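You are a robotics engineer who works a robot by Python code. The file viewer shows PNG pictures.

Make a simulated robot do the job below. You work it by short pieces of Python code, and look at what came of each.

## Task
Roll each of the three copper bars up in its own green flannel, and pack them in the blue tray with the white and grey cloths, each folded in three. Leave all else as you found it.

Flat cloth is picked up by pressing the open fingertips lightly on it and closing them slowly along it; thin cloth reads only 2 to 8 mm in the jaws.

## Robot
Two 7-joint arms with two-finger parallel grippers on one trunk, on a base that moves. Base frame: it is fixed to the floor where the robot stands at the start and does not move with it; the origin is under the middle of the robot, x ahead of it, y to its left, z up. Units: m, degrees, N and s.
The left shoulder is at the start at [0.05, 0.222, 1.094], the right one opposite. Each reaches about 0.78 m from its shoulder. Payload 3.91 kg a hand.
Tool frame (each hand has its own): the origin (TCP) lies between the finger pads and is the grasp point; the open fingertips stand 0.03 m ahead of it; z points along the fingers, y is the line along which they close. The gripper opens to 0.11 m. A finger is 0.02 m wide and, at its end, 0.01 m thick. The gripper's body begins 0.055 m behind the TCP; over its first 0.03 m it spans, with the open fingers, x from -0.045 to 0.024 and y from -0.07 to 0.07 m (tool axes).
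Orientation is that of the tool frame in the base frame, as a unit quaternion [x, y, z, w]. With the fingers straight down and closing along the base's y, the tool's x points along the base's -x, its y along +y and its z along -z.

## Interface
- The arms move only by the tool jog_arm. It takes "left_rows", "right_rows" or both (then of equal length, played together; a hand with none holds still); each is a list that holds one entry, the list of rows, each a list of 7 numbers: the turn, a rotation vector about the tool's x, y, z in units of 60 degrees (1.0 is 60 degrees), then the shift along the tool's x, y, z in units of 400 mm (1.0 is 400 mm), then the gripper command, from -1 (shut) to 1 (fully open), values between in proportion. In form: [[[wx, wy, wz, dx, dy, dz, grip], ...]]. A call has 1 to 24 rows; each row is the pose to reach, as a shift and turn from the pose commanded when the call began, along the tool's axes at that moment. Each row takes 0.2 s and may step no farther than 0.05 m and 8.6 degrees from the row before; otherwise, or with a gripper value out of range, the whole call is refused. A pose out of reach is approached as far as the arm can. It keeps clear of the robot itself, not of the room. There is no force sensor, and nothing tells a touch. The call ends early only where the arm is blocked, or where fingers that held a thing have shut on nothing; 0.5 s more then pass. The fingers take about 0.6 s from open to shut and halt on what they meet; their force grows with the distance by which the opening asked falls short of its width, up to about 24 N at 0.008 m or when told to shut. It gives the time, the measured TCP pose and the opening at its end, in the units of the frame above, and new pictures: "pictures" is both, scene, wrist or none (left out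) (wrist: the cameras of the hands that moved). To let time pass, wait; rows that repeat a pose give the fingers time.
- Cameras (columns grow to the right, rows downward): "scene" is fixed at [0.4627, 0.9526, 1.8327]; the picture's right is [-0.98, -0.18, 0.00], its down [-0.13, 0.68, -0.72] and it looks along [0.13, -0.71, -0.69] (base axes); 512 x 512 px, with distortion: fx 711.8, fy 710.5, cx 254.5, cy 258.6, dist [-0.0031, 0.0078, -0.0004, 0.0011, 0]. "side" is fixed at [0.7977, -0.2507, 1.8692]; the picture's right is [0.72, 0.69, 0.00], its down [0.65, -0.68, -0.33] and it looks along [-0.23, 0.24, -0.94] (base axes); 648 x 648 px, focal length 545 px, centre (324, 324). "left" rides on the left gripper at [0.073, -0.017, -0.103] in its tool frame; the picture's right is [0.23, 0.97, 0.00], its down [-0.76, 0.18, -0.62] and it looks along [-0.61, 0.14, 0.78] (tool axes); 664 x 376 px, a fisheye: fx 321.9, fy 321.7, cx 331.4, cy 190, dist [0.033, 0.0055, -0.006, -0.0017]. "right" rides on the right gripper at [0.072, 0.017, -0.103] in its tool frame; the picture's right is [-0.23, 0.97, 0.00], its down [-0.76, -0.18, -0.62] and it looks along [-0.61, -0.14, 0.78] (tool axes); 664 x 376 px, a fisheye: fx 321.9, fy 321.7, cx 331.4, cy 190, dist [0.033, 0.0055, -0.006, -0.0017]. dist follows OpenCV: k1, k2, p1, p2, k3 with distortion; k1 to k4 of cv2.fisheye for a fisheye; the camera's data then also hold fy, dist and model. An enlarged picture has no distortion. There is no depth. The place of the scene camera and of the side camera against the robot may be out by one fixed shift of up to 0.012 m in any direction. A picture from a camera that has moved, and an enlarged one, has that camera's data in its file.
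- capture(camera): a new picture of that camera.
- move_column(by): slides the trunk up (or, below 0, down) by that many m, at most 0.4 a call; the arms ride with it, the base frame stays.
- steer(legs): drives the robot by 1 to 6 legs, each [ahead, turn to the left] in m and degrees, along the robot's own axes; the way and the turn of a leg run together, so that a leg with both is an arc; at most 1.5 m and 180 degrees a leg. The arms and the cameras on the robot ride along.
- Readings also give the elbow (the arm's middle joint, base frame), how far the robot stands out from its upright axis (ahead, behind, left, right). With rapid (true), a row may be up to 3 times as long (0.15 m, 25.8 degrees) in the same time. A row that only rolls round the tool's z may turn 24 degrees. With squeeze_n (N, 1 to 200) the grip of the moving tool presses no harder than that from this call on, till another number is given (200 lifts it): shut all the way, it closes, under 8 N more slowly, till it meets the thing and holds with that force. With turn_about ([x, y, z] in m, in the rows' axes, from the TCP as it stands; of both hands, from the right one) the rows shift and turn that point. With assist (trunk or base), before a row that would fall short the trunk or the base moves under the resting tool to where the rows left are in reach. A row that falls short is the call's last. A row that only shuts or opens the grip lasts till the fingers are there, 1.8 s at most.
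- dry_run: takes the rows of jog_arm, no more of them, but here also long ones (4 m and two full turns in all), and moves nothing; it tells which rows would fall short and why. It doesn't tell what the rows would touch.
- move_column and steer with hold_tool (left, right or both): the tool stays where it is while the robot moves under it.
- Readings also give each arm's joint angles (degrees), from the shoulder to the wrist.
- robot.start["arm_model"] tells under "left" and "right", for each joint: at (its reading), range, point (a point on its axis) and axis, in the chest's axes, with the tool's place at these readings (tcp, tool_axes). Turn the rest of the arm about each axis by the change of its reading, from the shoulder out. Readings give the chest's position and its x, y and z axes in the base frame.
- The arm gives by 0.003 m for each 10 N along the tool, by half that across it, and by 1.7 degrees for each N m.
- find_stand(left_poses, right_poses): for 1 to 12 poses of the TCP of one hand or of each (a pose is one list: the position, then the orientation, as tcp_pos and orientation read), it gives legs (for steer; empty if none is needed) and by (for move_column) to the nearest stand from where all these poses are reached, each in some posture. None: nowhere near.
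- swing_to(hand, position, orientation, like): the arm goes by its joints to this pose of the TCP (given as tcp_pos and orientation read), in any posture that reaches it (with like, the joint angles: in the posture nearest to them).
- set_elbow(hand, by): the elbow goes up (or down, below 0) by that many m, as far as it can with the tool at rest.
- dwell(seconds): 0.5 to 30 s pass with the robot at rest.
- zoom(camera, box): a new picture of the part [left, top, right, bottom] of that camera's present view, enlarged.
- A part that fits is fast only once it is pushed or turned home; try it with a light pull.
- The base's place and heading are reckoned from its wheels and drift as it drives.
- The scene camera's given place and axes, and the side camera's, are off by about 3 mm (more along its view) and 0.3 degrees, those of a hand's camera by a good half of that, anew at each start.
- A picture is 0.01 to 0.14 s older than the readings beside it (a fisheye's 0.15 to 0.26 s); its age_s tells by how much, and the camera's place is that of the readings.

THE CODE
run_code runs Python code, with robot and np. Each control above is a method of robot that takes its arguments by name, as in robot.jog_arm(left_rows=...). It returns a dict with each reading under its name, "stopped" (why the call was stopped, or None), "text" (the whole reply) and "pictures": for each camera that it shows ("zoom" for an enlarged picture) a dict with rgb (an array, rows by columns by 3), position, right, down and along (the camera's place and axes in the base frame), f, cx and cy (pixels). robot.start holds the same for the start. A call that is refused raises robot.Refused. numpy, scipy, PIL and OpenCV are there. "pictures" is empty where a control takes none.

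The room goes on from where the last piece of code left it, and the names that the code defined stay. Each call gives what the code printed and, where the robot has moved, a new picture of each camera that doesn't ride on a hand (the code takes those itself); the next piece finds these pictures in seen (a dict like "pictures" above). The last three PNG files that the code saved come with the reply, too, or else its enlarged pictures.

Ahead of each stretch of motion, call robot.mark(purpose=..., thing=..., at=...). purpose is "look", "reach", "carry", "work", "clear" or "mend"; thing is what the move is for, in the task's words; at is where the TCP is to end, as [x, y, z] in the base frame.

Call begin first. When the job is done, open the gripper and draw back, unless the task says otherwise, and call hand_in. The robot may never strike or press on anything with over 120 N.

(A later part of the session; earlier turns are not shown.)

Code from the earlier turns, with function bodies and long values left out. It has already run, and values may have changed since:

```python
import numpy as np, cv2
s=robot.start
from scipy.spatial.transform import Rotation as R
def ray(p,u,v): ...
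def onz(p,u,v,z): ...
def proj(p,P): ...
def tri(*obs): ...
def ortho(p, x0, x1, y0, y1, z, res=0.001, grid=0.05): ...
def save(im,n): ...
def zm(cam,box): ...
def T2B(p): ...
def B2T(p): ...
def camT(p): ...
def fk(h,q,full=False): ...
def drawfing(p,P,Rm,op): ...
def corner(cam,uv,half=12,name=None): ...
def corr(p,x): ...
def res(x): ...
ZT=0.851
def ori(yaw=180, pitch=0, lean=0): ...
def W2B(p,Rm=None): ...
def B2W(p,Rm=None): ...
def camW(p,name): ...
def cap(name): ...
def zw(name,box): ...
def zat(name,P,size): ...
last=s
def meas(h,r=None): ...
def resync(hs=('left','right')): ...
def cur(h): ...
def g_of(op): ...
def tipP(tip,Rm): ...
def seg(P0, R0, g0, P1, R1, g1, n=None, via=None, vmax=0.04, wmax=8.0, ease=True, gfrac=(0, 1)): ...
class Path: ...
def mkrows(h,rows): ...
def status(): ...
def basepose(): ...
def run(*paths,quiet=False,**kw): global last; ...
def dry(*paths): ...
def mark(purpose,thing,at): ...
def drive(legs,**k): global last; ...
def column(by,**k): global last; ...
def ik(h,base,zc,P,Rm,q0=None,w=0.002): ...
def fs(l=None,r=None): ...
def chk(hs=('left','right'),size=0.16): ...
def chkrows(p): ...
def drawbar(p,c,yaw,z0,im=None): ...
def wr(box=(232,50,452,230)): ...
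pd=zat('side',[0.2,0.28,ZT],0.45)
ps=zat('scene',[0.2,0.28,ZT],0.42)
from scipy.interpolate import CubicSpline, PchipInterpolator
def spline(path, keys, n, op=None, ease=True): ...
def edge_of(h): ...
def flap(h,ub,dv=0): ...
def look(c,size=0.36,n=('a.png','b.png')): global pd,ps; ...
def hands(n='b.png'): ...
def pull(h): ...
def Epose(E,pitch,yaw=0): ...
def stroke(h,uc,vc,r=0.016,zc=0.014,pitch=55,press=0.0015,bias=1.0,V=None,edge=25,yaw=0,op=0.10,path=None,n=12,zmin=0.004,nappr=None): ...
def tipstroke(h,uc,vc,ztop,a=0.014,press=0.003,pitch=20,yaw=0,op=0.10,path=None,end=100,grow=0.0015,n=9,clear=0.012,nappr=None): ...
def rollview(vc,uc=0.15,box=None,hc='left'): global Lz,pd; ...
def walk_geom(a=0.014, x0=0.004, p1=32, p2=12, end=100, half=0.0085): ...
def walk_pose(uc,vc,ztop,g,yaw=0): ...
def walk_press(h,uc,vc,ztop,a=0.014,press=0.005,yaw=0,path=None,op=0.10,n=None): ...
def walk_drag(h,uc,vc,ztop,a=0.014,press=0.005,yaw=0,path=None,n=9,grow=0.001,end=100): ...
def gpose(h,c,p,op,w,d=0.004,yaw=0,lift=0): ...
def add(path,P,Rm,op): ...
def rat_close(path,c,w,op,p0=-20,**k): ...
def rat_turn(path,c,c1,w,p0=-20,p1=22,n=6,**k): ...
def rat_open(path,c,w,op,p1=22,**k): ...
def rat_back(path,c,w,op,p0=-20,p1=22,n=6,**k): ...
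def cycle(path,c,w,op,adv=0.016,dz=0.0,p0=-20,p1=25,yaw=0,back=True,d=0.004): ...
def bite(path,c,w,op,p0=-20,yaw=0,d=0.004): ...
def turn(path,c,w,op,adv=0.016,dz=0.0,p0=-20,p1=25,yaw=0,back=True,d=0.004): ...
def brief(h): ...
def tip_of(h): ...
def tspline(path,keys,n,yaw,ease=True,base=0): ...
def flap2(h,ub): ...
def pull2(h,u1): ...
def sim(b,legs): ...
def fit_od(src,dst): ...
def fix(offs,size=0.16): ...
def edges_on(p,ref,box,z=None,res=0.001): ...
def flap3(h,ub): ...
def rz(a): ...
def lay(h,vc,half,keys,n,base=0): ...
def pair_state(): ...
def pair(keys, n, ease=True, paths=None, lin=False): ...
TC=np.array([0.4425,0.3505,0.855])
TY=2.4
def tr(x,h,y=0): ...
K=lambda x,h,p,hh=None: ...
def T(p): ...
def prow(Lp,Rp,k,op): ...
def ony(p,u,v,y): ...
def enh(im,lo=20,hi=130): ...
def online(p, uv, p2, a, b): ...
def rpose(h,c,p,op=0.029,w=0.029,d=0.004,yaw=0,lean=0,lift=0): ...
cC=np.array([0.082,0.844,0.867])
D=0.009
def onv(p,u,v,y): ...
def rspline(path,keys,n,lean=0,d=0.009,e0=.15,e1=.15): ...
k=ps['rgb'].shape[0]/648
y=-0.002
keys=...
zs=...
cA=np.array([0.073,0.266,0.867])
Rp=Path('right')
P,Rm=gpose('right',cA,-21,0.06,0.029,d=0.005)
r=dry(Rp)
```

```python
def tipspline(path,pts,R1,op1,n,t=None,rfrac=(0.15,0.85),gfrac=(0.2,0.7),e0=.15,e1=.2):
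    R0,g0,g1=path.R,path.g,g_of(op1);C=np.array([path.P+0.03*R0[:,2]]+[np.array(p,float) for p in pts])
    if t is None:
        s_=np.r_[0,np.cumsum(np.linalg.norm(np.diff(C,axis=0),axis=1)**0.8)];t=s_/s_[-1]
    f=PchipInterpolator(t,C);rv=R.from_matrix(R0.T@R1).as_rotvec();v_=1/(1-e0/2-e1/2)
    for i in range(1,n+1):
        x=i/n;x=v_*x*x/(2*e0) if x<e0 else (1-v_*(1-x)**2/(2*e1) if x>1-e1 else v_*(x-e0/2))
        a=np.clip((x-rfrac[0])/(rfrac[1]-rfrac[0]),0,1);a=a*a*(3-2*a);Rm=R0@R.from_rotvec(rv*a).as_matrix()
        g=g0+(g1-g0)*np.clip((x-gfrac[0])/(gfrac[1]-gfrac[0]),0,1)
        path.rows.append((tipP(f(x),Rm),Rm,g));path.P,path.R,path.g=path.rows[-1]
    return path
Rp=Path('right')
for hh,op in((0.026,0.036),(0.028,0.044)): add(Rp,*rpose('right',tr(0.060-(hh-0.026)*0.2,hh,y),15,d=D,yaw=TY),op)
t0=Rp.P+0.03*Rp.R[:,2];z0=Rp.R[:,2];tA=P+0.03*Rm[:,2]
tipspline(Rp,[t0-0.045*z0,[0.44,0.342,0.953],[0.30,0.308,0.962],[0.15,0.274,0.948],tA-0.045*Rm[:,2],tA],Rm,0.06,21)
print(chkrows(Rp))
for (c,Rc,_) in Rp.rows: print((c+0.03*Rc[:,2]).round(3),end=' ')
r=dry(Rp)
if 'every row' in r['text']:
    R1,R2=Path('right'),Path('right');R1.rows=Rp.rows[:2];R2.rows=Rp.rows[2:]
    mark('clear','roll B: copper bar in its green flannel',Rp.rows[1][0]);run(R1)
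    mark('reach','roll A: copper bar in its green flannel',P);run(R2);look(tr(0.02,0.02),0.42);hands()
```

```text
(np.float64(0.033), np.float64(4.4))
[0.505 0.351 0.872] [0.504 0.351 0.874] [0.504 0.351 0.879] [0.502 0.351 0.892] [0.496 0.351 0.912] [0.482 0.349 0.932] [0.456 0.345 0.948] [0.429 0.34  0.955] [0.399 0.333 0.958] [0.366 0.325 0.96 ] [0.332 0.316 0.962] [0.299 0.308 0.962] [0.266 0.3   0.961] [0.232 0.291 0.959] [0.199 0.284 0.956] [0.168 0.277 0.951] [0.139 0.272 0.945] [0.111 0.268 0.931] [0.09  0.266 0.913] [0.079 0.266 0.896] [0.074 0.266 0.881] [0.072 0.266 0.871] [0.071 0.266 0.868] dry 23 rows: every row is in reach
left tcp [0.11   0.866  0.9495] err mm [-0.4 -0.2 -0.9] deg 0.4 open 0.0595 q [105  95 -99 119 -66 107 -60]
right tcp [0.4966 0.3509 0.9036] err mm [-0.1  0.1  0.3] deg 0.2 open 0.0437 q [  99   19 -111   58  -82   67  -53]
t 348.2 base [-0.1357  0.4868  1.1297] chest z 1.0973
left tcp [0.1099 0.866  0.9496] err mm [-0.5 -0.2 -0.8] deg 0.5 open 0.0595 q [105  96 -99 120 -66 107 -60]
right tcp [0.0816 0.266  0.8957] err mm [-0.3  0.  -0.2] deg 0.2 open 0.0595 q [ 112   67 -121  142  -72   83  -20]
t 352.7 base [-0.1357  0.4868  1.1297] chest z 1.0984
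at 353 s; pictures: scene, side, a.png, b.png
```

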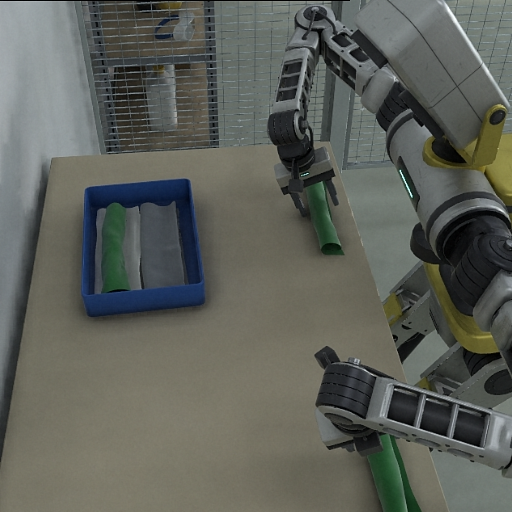

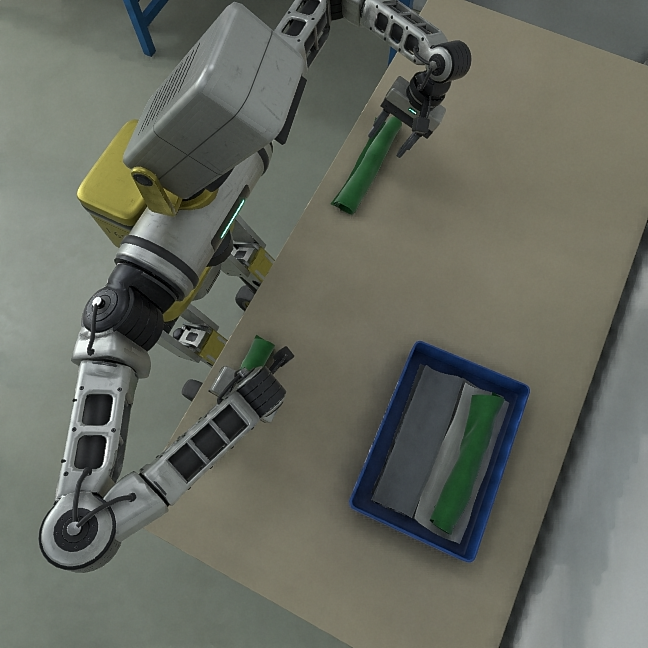

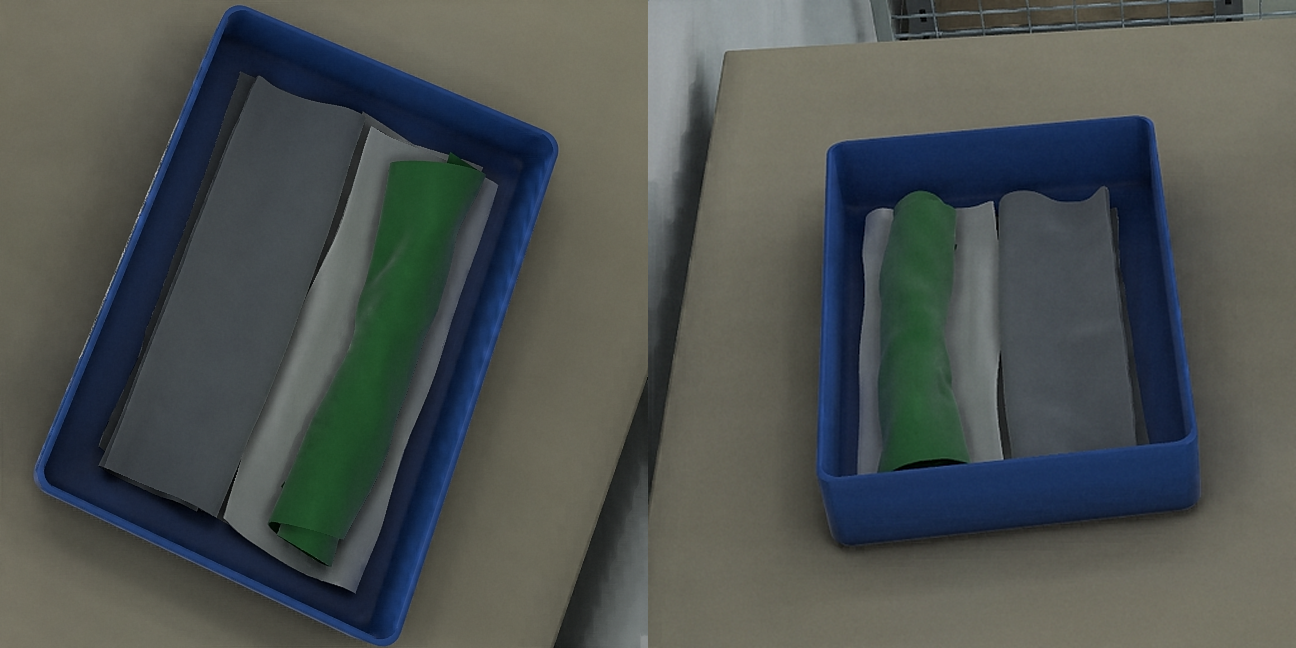

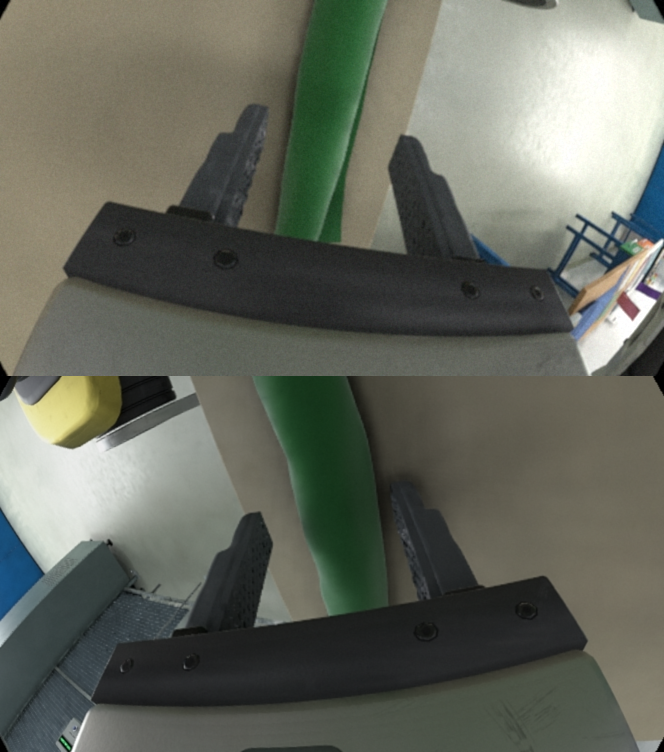

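```python
def torth(p,h,res=0.0004,X=0.125,Y=0.175,alpha=1.7):
    xs=np.arange(X,-X,-res);ys=np.arange(Y,-Y,-res);A,B=np.meshgrid(xs,ys,indexing='ij')
    Pw=np.stack([A.ravel(),B.ravel(),np.full(A.size,h)],1)@rz(TY).T+TC
    uv=proj(p,Pw).reshape(A.shape+(2,)).astype(np.float32);im=cv2.convertScaleAbs(cv2.remap(np.ascontiguousarray(p['rgb']),uv[...,0],uv[...,1],cv2.INTER_CUBIC),alpha=alpha)
    ov=im.copy()
    for x in np.arange(-0.1,0.101,0.02):
        r=int(round((X-x)/res));cv2.line(ov,(0,r),(im.shape[1],r),(255,255,0),1);cv2.putText(im,'%.2f'%x,(0,r-2),0,0.4,(255,255,0),1)
    for yy in np.arange(-0.15,0.151,0.05):
        c=int(round((Y-yy)/res));cv2.line(ov,(c,0),(c,im.shape[0]),(255,255,0),1);cv2.putText(im,'%.2f'%yy,(c+1,12),0,0.4,(255,255,0),1)
    return cv2.addWeighted(im,0.82,ov,0.18,0)
zd=zat('side',tr(0,0.02),0.38);save(torth(zd,0.018,res=0.0003),'a.png')
z1=zat('side',tr(0.06,0.02,-0.11),0.17);z2=zat('side',tr(0.06,0.02,0.11),0.17);z3=zat('scene',tr(0.05,0.02,0.0),0.26)
save(cv2.convertScaleAbs(np.hstack([z1['rgb'],z2['rgb'],cv2.resize(z3['rgb'],(648,648),interpolation=cv2.INTER_CUBIC)]),alpha=2),'b.png')
```

```text
at 353 s; pictures: a.png, b.png
```

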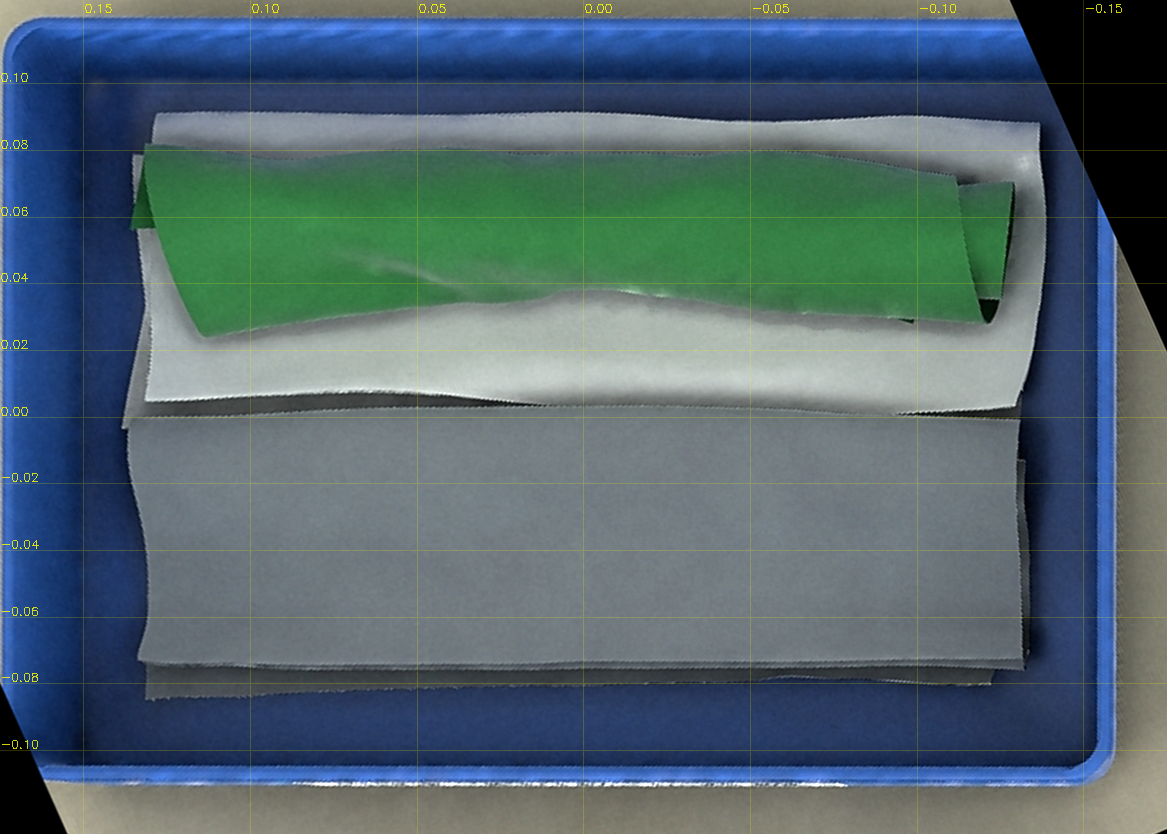

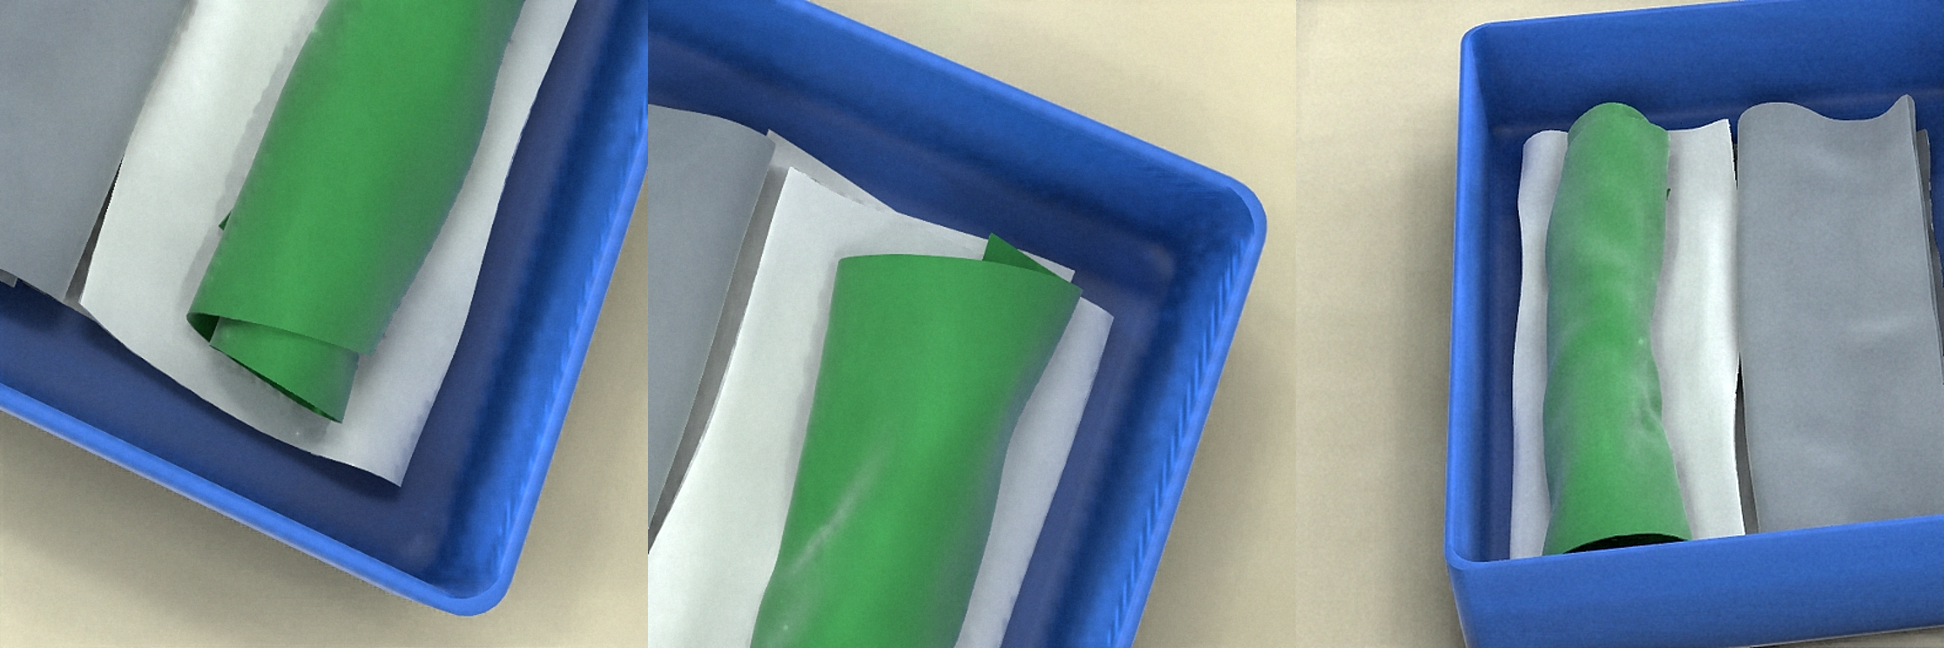

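```python
DA=0.008
Rp=Path('right')
add(Rp,*gpose('right',cA,-21,0.048,0.029,d=0.006),0.048)
add(Rp,*gpose('right',cA,-21,0.036,0.029,d=0.007),0.036)
add(Rp,*gpose('right',cA,-21,0.029,0.029,d=DA),0.029)
add(Rp,*gpose('right',cA,-21,0.029,0.029,d=DA),0)
keys=[(0,cA,-21,0),(0.14,cA+[0.004,0,0.035],-21,0),(0.32,[0.125,0.28,0.962],-16,0.3),(0.58,[0.26,0.322,0.993],-2,1.5),(0.84,tr(-0.078,0.128,-0.002),10,TY),(1,tr(-0.046,0.086,-0.002),12,TY)]
R2=rspline(Path('right',start=(Rp.P,Rp.R,Rp.g)),keys,20,d=DA,e0=0.2)
Ra=Path('right');Ra.rows=Rp.rows+R2.rows
print(chkrows(Ra));r=dry(Ra)
if 'every row' in r['text']:
    run(Rp)
    op=[v for k_,v in last.items() if 'right' in k_ and 'open' in k_];print(op)
    if 0.025<float(op[0])<0.035:
        mark('carry','roll A: copper bar in its green flannel',gpose('right',tr(0.002,0.027),12,0.029,0.029,d=DA)[0])
        run(R2);look(tr(-0.02,0.04),0.42);hands()
```

```text
(np.float64(0.036), np.float64(3.6))
dry 24 rows: every row is in reach
left tcp [0.11   0.8661 0.9494] err mm [-0.5 -0.1 -1. ] deg 0.4 open 0.0595 q [105  96 -99 120 -66 107 -60]
right tcp [0.0819 0.2665 0.89  ] err mm [1.  0.4 2.5] deg 0.1 open 0.0291 q [ 111   66 -121  142  -74   83  -20]
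t 354.2 base [-0.1357  0.4868  1.1297] chest z 1.0984
[0.0291]
STOPPED stopped in row 16 (right hand): the held thing left the tool; the commanded pose is now the measured one
t: 357.9
left_tcp_pos: [0.4021, 0.3678, 0.9496]
left_orientation: [0.797, -0.565, 0.001, 0.212]
left_opening: 0.0595
left_joint angles: [105.3, 95.4, -99.1, 119.4, -66.0, 107.0, -59.5]
left_elbow: [0.161, 0.445, 1.092]
right_tcp_pos: [0.7891, -0.0611, 1.0057]
right_orientation: [0.578, 0.812, 0.069, 0.049]
right_opening: 0.0
right_joint angles: [117.5, 35.3, -109.5, 95.4, -76.1, 79.8, -35.0]
right_elbow: [0.657, -0.341, 1.208]
right joints allow a turn about the tool's z of: [220.0, -130.0]
trunk travel left (down, up): [-0.339, 0.143]
robot x, y, heading: [0.2748, -0.0658, 17.7]
stands out: [0.54, 0.29, 0.58, 0.45]
chest position: [0.2772, -0.0639, 1.0971]
chest axes: [[0.9533, 0.302, 0.0001], [-0.302, 0.9533, 0.0], [-0.0001, 0.0, 1.0]]
stopped in row 16 (right hand): the held thing left the tool; the commanded pose is now the measured one
left tcp [0.1099 0.866  0.9496] err mm [-0.5 -0.2 -0.8] deg 0.4 open 0.0595 q [105  95 -99 119 -66 107 -60]
right tcp [0.3585 0.3446 1.0057] err mm [-33.5  -1.5  43.2] deg 2.3 open 0.0 q [ 118   35 -110   95  -76   80  -35]
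t 357.9 base [-0.1357  0.4868  1.1297] chest z 1.0971
Traceback (most recent call last):
  File "code118", line 16, in <module>
    run(R2);look(tr(-0.02,0.04),0.42);hands()
    ~~~^^^^
  File "code11", line 95, in run
    print('STOPPED',last['stopped']);print(last['text'][:900]);status();resync([p.h for p in paths]);raise RuntimeError('stopped')
                                                                                                     ^^^^^^^^^^^^^^^^^^^^^^^^^^^^^
RuntimeError: stopped
at 358 s; pictures: scene, side
```

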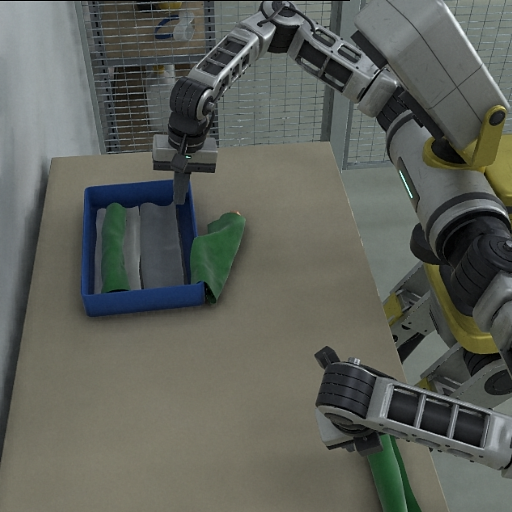

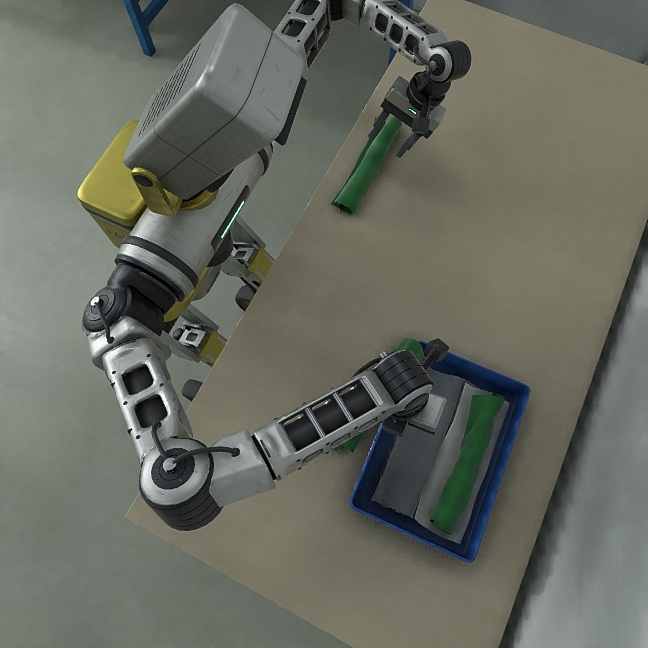

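```python
zs=zat('scene',[0.29,0.39,0.87],0.32);zd=zat('side',[0.29,0.39,0.87],0.36)
save(cv2.convertScaleAbs(np.hstack([cv2.resize(zs['rgb'],(900,900),interpolation=cv2.INTER_CUBIC),cv2.resize(zd['rgb'],(900,900),interpolation=cv2.INTER_CUBIC)]),alpha=1.7),'a.png')
pl,pr_=cap('left'),cap('right')
save(cv2.convertScaleAbs(cv2.resize(np.vstack([pl['rgb'],pr_['rgb']]),None,fx=1.6,fy=1.6,interpolation=cv2.INTER_CUBIC),alpha=1.4),'b.png')
save(cv2.convertScaleAbs(ortho(zs,0.18,0.42,0.22,0.56,ZT+0.015,res=0.0004,grid=0.02),alpha=1.6),'c.png')
```

```text
at 358 s; pictures: a.png, b.png, c.png
```

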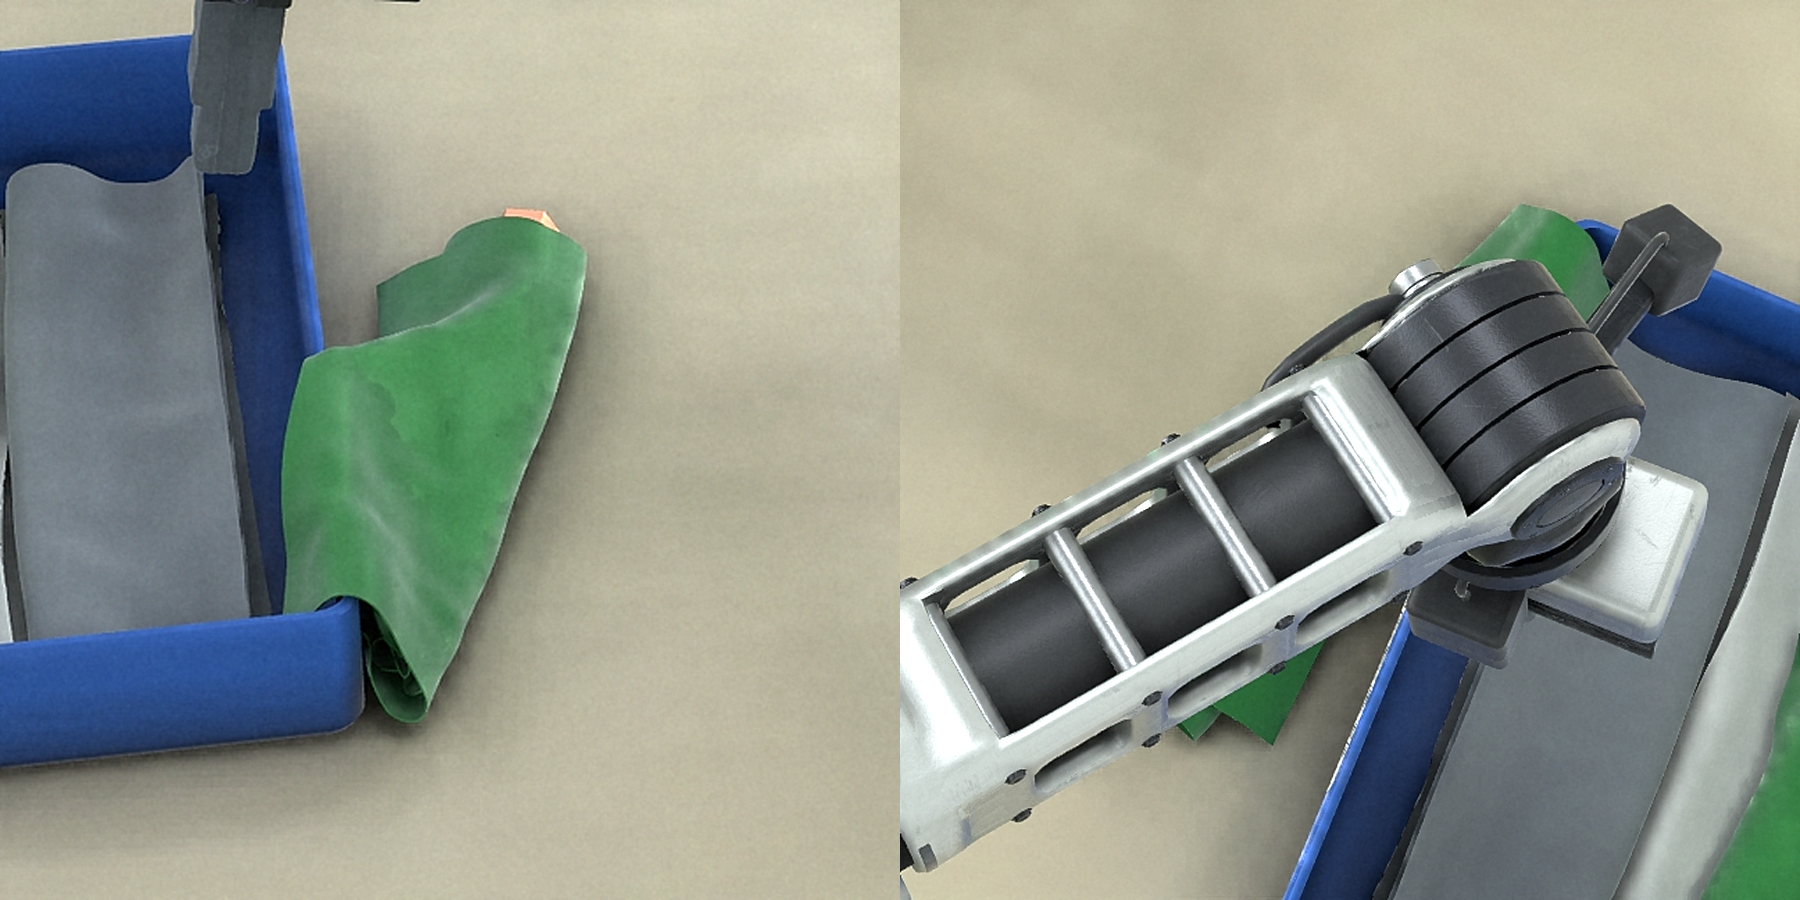

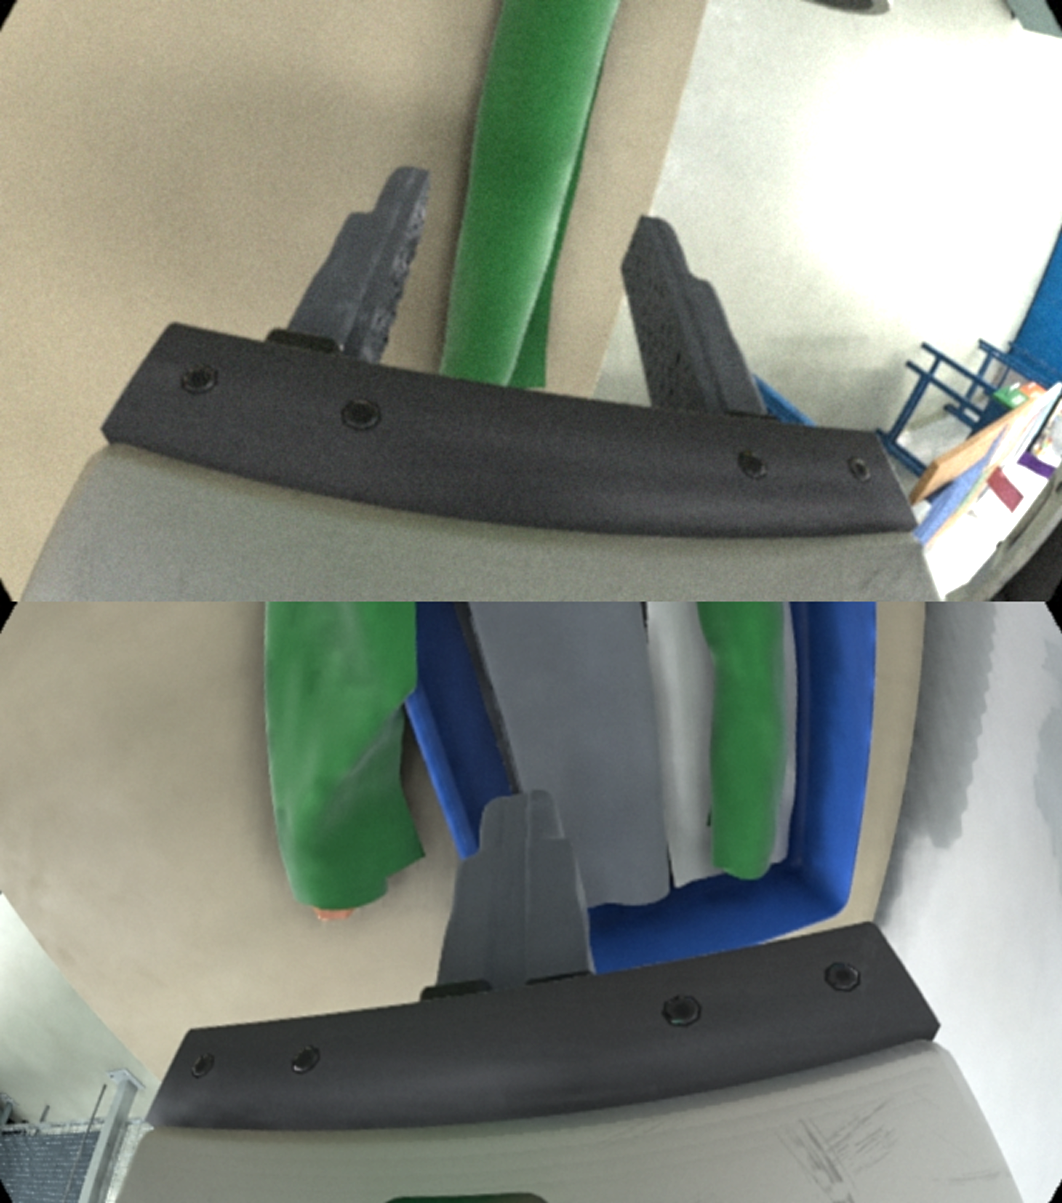

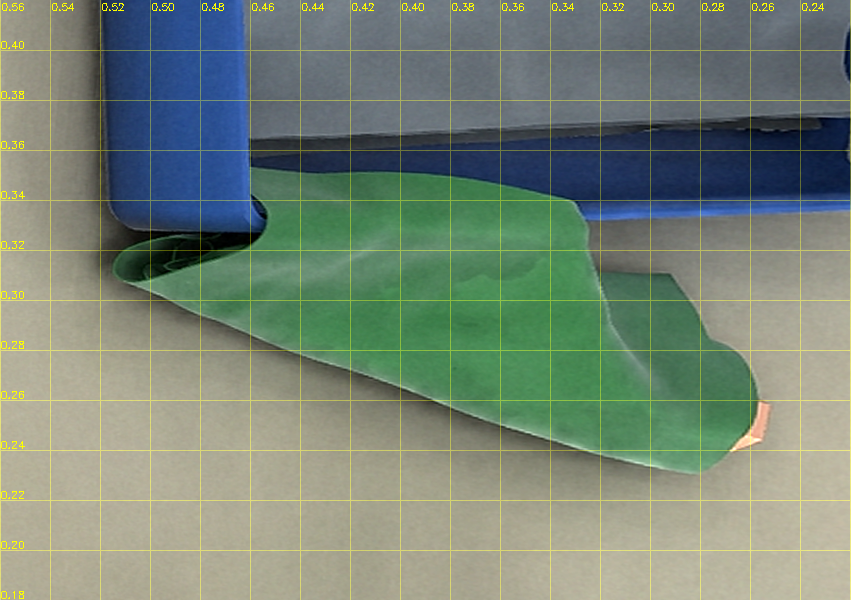

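```python
p0=camW(s['pictures']['side'],'side');p1=camW(s['pictures']['scene'],'scene')
save(cv2.convertScaleAbs(np.vstack([ortho(p0,0.0,0.7,0.05,1.35,ZT+0.01,res=0.001),ortho(p1,0.0,0.7,0.05,1.35,ZT+0.01,res=0.001)]),alpha=1.5),'a.png')
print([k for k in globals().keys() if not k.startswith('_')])
import glob,os;print(sorted(glob.glob('*.png'),key=os.path.getmtime)[:40])
```

```text
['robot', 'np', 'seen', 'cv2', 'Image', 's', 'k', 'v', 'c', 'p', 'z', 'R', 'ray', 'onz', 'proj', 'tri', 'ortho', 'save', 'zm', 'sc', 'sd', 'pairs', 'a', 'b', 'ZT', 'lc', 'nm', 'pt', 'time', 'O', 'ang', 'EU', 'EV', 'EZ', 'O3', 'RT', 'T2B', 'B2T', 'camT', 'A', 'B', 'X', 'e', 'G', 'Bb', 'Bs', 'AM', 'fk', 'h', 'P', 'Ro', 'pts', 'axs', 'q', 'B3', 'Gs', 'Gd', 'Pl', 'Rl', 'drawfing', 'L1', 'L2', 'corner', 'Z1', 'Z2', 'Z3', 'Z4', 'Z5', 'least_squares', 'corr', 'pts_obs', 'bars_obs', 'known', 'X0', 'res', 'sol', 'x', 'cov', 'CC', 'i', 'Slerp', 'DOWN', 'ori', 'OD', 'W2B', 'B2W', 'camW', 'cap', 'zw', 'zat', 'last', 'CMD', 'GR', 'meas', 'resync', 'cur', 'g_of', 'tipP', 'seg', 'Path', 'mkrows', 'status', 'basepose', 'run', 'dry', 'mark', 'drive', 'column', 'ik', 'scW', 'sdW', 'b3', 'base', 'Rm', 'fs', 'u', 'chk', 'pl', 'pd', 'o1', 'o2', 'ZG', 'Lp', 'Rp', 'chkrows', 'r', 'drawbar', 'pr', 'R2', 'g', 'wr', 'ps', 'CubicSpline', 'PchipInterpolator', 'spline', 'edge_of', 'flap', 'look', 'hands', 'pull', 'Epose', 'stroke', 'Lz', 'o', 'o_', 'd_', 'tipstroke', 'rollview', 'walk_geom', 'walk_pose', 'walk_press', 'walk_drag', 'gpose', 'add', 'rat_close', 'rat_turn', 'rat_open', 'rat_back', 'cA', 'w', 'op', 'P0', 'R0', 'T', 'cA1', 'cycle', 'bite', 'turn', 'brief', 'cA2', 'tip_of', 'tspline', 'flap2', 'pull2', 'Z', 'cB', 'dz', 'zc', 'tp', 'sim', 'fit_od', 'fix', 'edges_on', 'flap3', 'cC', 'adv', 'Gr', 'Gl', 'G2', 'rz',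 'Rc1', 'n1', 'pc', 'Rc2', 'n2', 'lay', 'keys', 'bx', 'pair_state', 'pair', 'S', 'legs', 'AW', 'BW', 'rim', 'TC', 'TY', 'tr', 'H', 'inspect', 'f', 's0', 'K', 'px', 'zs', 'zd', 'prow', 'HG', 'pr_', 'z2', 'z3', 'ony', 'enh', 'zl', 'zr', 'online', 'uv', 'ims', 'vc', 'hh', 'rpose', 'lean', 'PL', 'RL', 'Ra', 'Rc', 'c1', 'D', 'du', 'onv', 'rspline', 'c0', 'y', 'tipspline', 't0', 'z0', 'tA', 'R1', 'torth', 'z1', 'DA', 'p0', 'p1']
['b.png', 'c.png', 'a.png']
at 358 s; pictures: a.png
```

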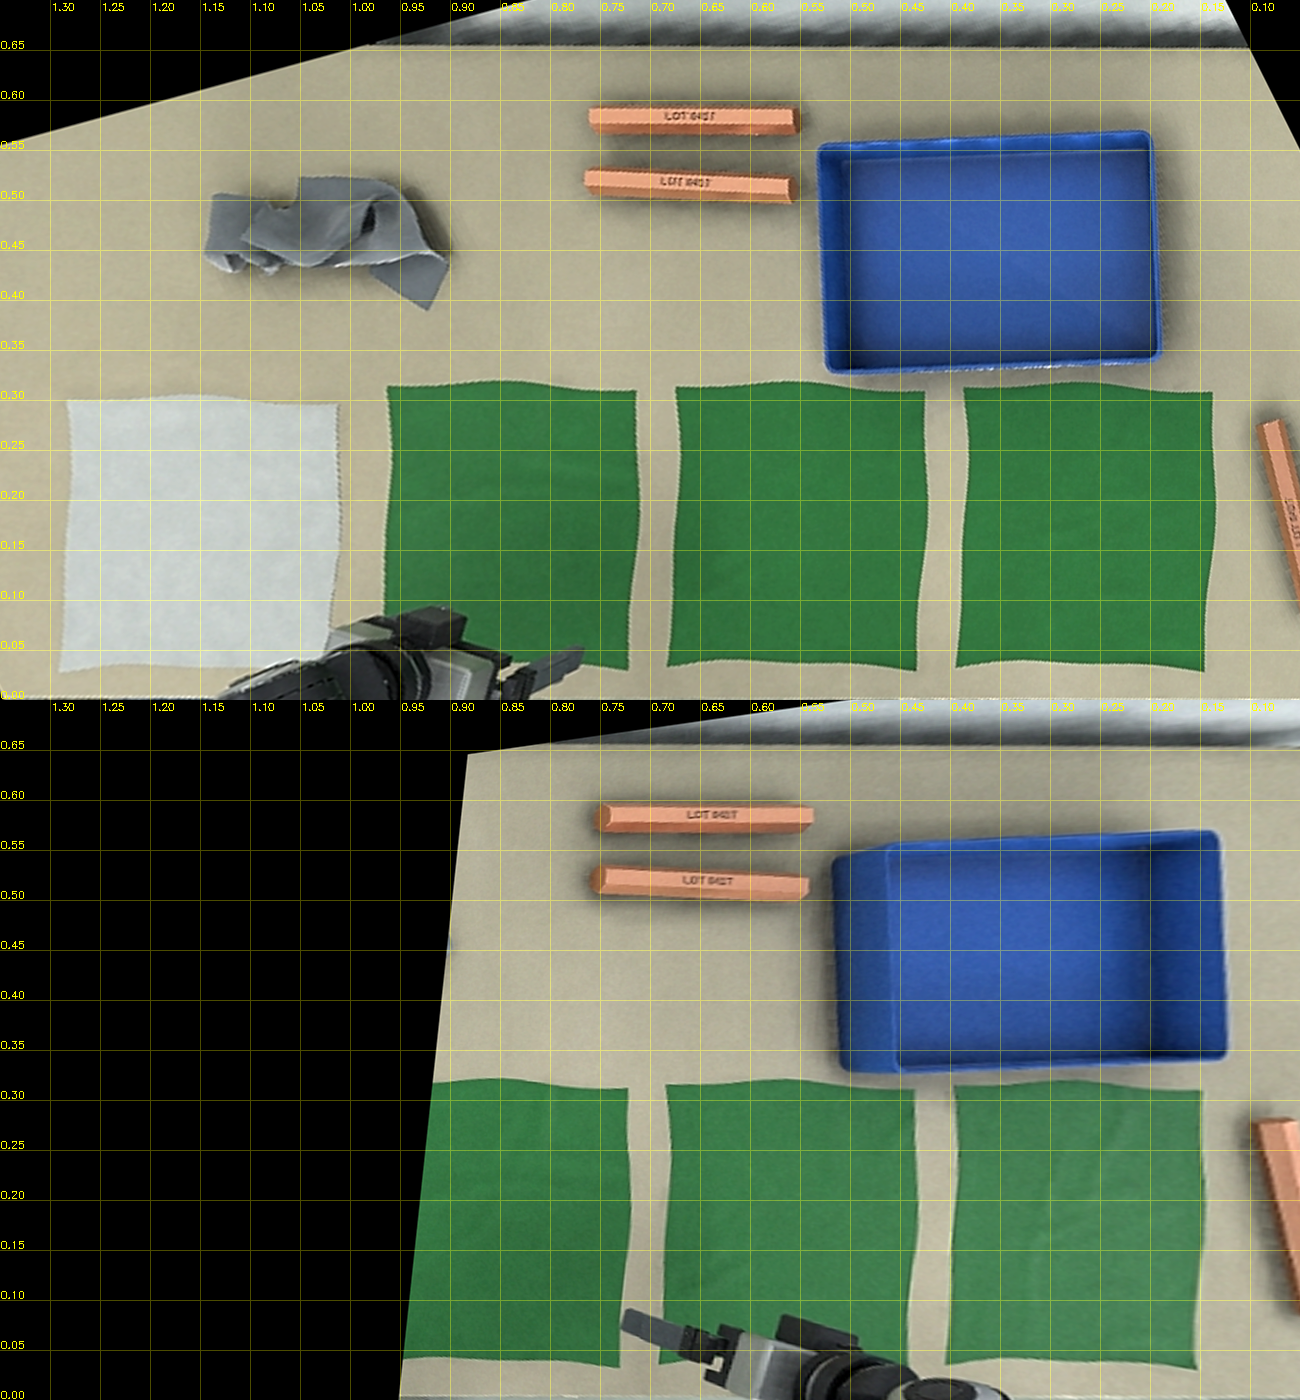

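```python
zs1=zat('scene',[0.255,0.275,0.87],0.16);zr1=zw('right',[150,110,290,250]);zs2=zat('scene',[0.315,0.49,0.875],0.14)
save(cv2.convertScaleAbs(np.hstack([cv2.resize(zs1['rgb'],(664,664),interpolation=cv2.INTER_CUBIC),zr1['rgb'],cv2.resize(zs2['rgb'],(664,664),interpolation=cv2.INTER_CUBIC)]),alpha=1.6),'a.png')
pr_=cap('right');save(cv2.convertScaleAbs(ortho(pr_,0.18,0.42,0.22,0.56,ZT+0.015,res=0.0004,grid=0.02),alpha=1.5),'b.png')
print(onz(cap('scene'),345,165,0),onz(cap('scene'),215,150,0))
```

```text
[-0.3351 -1.0384  0.    ] [ 0.2156 -1.2073  0.    ]
at 358 s; pictures: a.png, b.png
```

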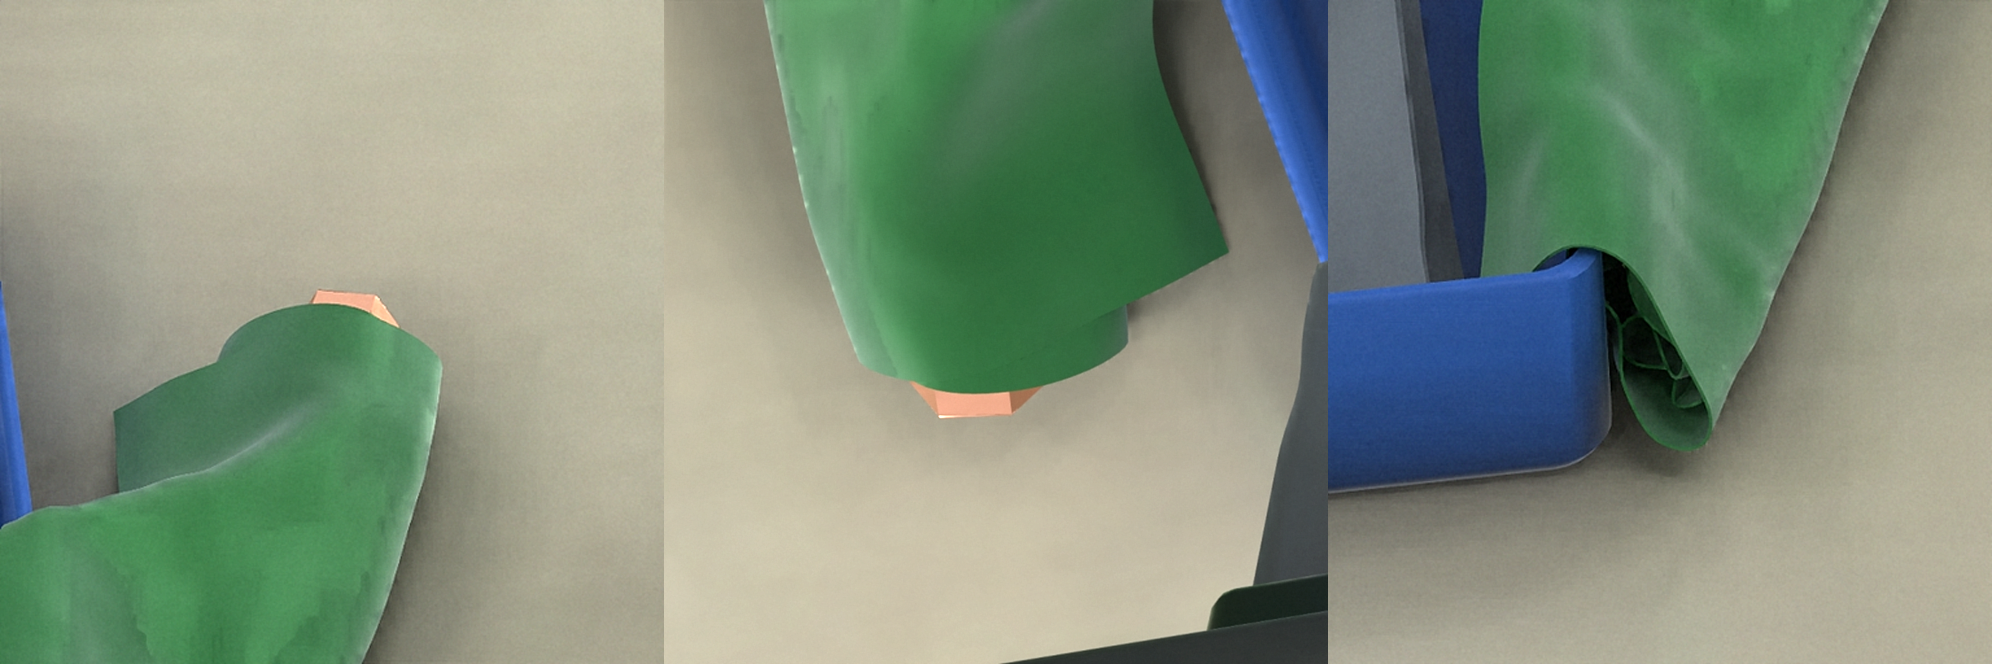

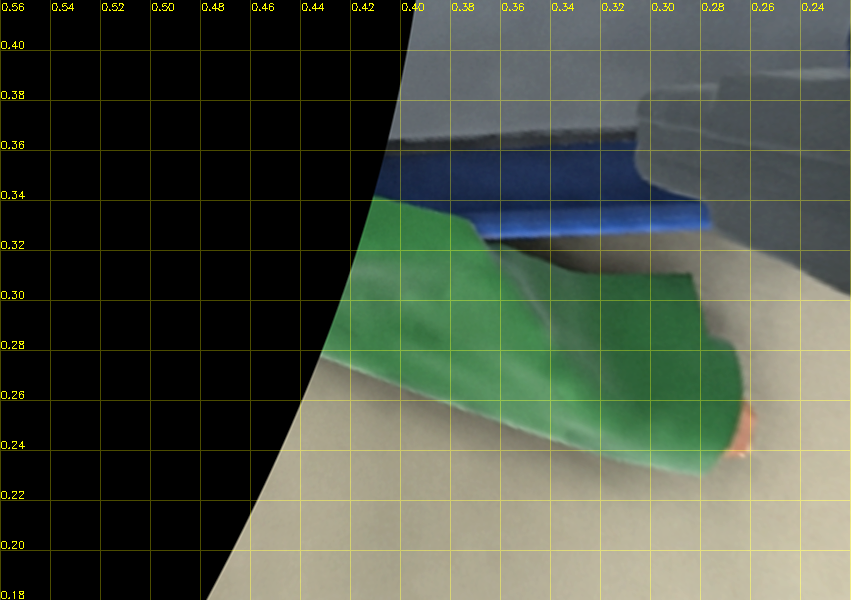

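```python
k=zs1['rgb'].shape[0]/664
Xa,e1=tri((zs1,318*k,290*k),(zr1,1012-664,413));Xb,e2=tri((zs1,376*k,294*k),(zr1,940-664,418));print(Xa.round(4),Xb.round(4),e1,e2)
print([onz(zr1,*q_,ZT+0.027).round(4) for q_ in((1012-664,413),(940-664,418))],[onz(zs1,q_[0]*k,q_[1]*k,ZT+0.027).round(4) for q_ in((318,290),(376,294))])
def pushpose(tip,yaw,tilt=10,cam=-1,op=0.11):
    a=rz(yaw)@np.array([0,1.,0]);z=a*np.cos(np.radians(tilt))-EZ_*np.sin(np.radians(tilt));x=cam*(rz(yaw)@np.array([1.,0,0]));y=np.cross(z,x)
    Rm=np.c_[x,y,z];up=y*np.sign(y[2])
    return np.array(tip,float)-0.03*z+(op/2+0.005)*up,Rm
EZ_=np.array([0,0,1.])
b=basepose()
for cT,yw in(((0.19,0.46),0),((0.19,0.46),-15),((0.20,0.41),0),((0.20,0.41),-15)):
    a=rz(yw)@np.array([0,1.,0]);n=rz(yw)@np.array([1.,0,0]);c=np.r_[cT,0.866];end=c-0.1025*a
    print(cT,yw)
    for cam in(-1,1):
        for off in(-0.03,0.025): print('  push',cam,off,ik('right',b,1.097,*pushpose(end+off*a,yw,cam=cam),q0=[70,60,-70,100,-70,20,0])[:4])
    print('  anchor',ik('left',b,1.097,*rpose('left',end+0.065*a+0.042*n,0,d=0.014,yaw=yw,lean=-20),q0=[100,10,-105,70,-90,70,-10])[:4])
    print('  gripL',ik('left',b,1.097,*rpose('left',c+0.095*a,-5,d=0.012,yaw=yw,lean=-15),q0=[100,10,-105,70,-90,70,-10])[:3],'gripR',ik('right',b,1.097,*rpose('right',c-0.045*a,-5,d=0.012,yaw=yw,lean=15),q0=[100,10,-105,70,-90,70,-10])[:3])
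for p,hh,x in((10,0.14,-0.08),(12,0.06,-0.03),(12,0.026,0.002)):
    print('tray',ik('left',b,1.097,*rpose('left',tr(x,hh,0.07),p,d=0.012,yaw=TY,lean=-15),q0=[100,10,-105,70,-90,70,-10])[:3],ik('right',b,1.097,*rpose('right',tr(x,hh,-0.07),p,d=0.012,yaw=TY,lean=15),q0=[100,10,-105,70,-90,70,-10])[:3])
for p,ln in((-5,15),(-15,20),(-10,25)):
    print('C right',ik('right',b,1.097,*rpose('right',cC-[0,0.075,0],p,d=0.012,lean=ln),q0=[100,10,-105,70,-90,70,-10])[:4])
```

```text
[0.2585 0.2641 0.8762] [0.2447 0.2679 0.877 ] [0.0004953388840368432, 0.0004953388840369121] [0.0005248506630754825, 0.0005248506630754424]
[array([0.2587, 0.2649, 0.878 ]), array([0.2447, 0.2681, 0.878 ])] [array([0.259 , 0.2668, 0.878 ]), array([0.2452, 0.2697, 0.878 ])]
(0.19, 0.46) 0
  push -1 -0.03 (array([ 107,   70, -145,  114, -162,  -50,  -47]), np.float64(33.7), np.float64(5.1), array([ 0.16, -0.5 ,  0.02]))
  push -1 0.025 (array([ 110,   67, -145,  122, -162,  -40,  -45]), np.float64(7.9), np.float64(1.0), array([ 0.17, -0.49,  0.03]))
  push 1 -0.03 (array([ 53,  84, -79, 118, -12,  51, -18]), np.float64(0.0), np.float64(0.0), array([ 0.09, -0.52, -0.03]))
  push 1 0.025 (array([ 48,  77, -72, 123, -19,  41, -11]), np.float64(0.0), np.float64(0.0), array([ 0.12, -0.51, -0.05]))
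  anchor (array([  94,   15, -101,  104,  -88,   60,   -3]), np.float64(0.0), np.float64(0.0), array([0.34, 0.28, 0.01]))
  gripL (array([  98,   39, -105,  123,  -83,   64,  -10]), np.float64(0.0), np.float64(0.0)) gripR (array([  98,   42, -106,  125,  -83,   64,   -9]), np.float64(0.0), np.float64(0.0))
(0.19, 0.46) -15
  push -1 -0.03 (array([   1,  100,  -42,  135, -162,  -35,  -52]), np.float64(0.0), np.float64(0.0), array([ 0.06, -0.52,  0.04]))
  push -1 0.025 (array([ 107,   83, -143,  137, -162,  -21,  -50]), np.float64(0.1), np.float64(0.0), array([ 0.1 , -0.52, -0.  ]))
  push 1 -0.03 (array([ 61,  97, -97, 135,   1,  33, -35]), np.float64(0.0), np.float64(0.0), array([ 0.04, -0.52,  0.01]))
  push 1 0.025 (array([ 44,  86, -78, 137,  -1,  20, -32]), np.float64(0.0), np.float64(0.0), array([ 0.08, -0.52, -0.03]))
  anchor (array([ 92,  13, -99, 101, -83,  62, -20]), np.float64(0.0), np.float64(0.0), array([0.34, 0.27, 0.01]))
  gripL (array([  97,   35, -104,  113,  -77,   68,  -31]), np.float64(0.0), np.float64(0.0)) gripR (array([  99,   43, -107,  131,  -90,   62,   13]), np.float64(0.0), np.float64(0.0))
(0.2, 0.41) 0
  push -1 -0.03 (array([ 104,   70, -145,  103, -162,  -63,  -47]), np.float64(45.1), np.float64(7.9), array([ 0.16, -0.5 ,  0.01]))
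  push -1 0.025 (array([ 108,   69, -145,  113, -162,  -50,  -46]), np.float64(27.9), np.float64(4.3), array([ 0.17, -0.5 ,  0.02]))
  push 1 -0.03 (array([ 55,  87, -81, 110, -10,  62, -21]), np.float64(0.0), np.float64(0.0), array([ 0.08, -0.52, -0.02]))
  push 1 0.025 (array([ 52,  82, -76, 117, -14,  51, -17]), np.float64(0.0), np.float64(0.0), array([ 0.1 , -0.51, -0.03]))
  anchor (array([  92,    6, -100,   94,  -87,   61,   -3]), np.float64(0.0), np.float64(0.0), array([0.35, 0.23, 0.01]))
  gripL (array([  96,   28, -103,  116,  -83,   64,   -6]), np.float64(0.0), np.float64(0.0)) gripR (array([  99,   52, -107,  125,  -81,   66,  -19]), np.float64(0.0), np.float64(0.0))
(0.2, 0.41) -15
  push -1 -0.03 (array([   6,  105,  -48,  127, -162,  -47,  -51]), np.float64(0.0), np.float64(0.0), array([ 0.06, -0.51,  0.06]))
  push -1 0.025 (array([ 107,   85, -145,  129, -162,  -31,  -51]), np.float64(23.8), np.float64(3.1), array([ 0.09, -0.52, -0.  ]))
  push 1 -0.03 (array([ 64, 101, -98, 127,  -1,  45, -32]), np.float64(0.0), np.float64(0.0), array([ 0.02, -0.52,  0.01]))
  push 1 0.025 (array([ 57,  92, -90, 131,   0,  32, -32]), np.float64(0.0), np.float64(0.0), array([ 0.06, -0.52, -0.  ]))
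  anchor (array([ 91,   3, -98,  90, -82,  63, -21]), np.float64(0.0), np.float64(0.0), array([0.35, 0.22, 0.  ]))
  gripL (array([  95,   25, -102,  107,  -77,   68,  -28]), np.float64(0.0), np.float64(0.0)) gripR (array([ 100,   54, -108,  131,  -88,   63,    2]), np.float64(0.0), np.float64(0.0))
tray (array([106,   6, -94,  76, -79,  75, -20]), np.float64(0.0), np.float64(0.0)) (array([109,  53, -98,  94, -73,  79, -52]), np.float64(0.0), np.float64(0.0))
tray (array([ 97,   3, -98,  65, -84,  67, -28]), np.float64(0.0), np.float64(0.0)) (array([  99,   47, -101,   85,  -78,   68,  -58]), np.float64(0.0), np.float64(0.0))
tray (array([ 92,  -2, -99,  53, -84,  65, -36]), np.float64(0.0), np.float64(0.0)) (array([  94,   42, -101,   74,  -77,   65,  -63]), np.float64(0.0), np.float64(0.0))
C right (array([  80,  -21,  -90,   87, -100,   74,   19]), np.float64(30.3), np.float64(3.5), array([ 0.32, -0.1 , -0.05]))
C right (array([ 79, -21, -90,  81, -91,  68,  14]), np.float64(12.9), np.float64(1.4), array([ 0.32, -0.1 , -0.05]))
C right (array([  78,  -21,  -90,   85, -100,   66,   19]), np.float64(3.2), np.float64(0.3), array([ 0.31, -0.1 , -0.06]))
at 358 s; pictures: none, as the robot has not moved
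```

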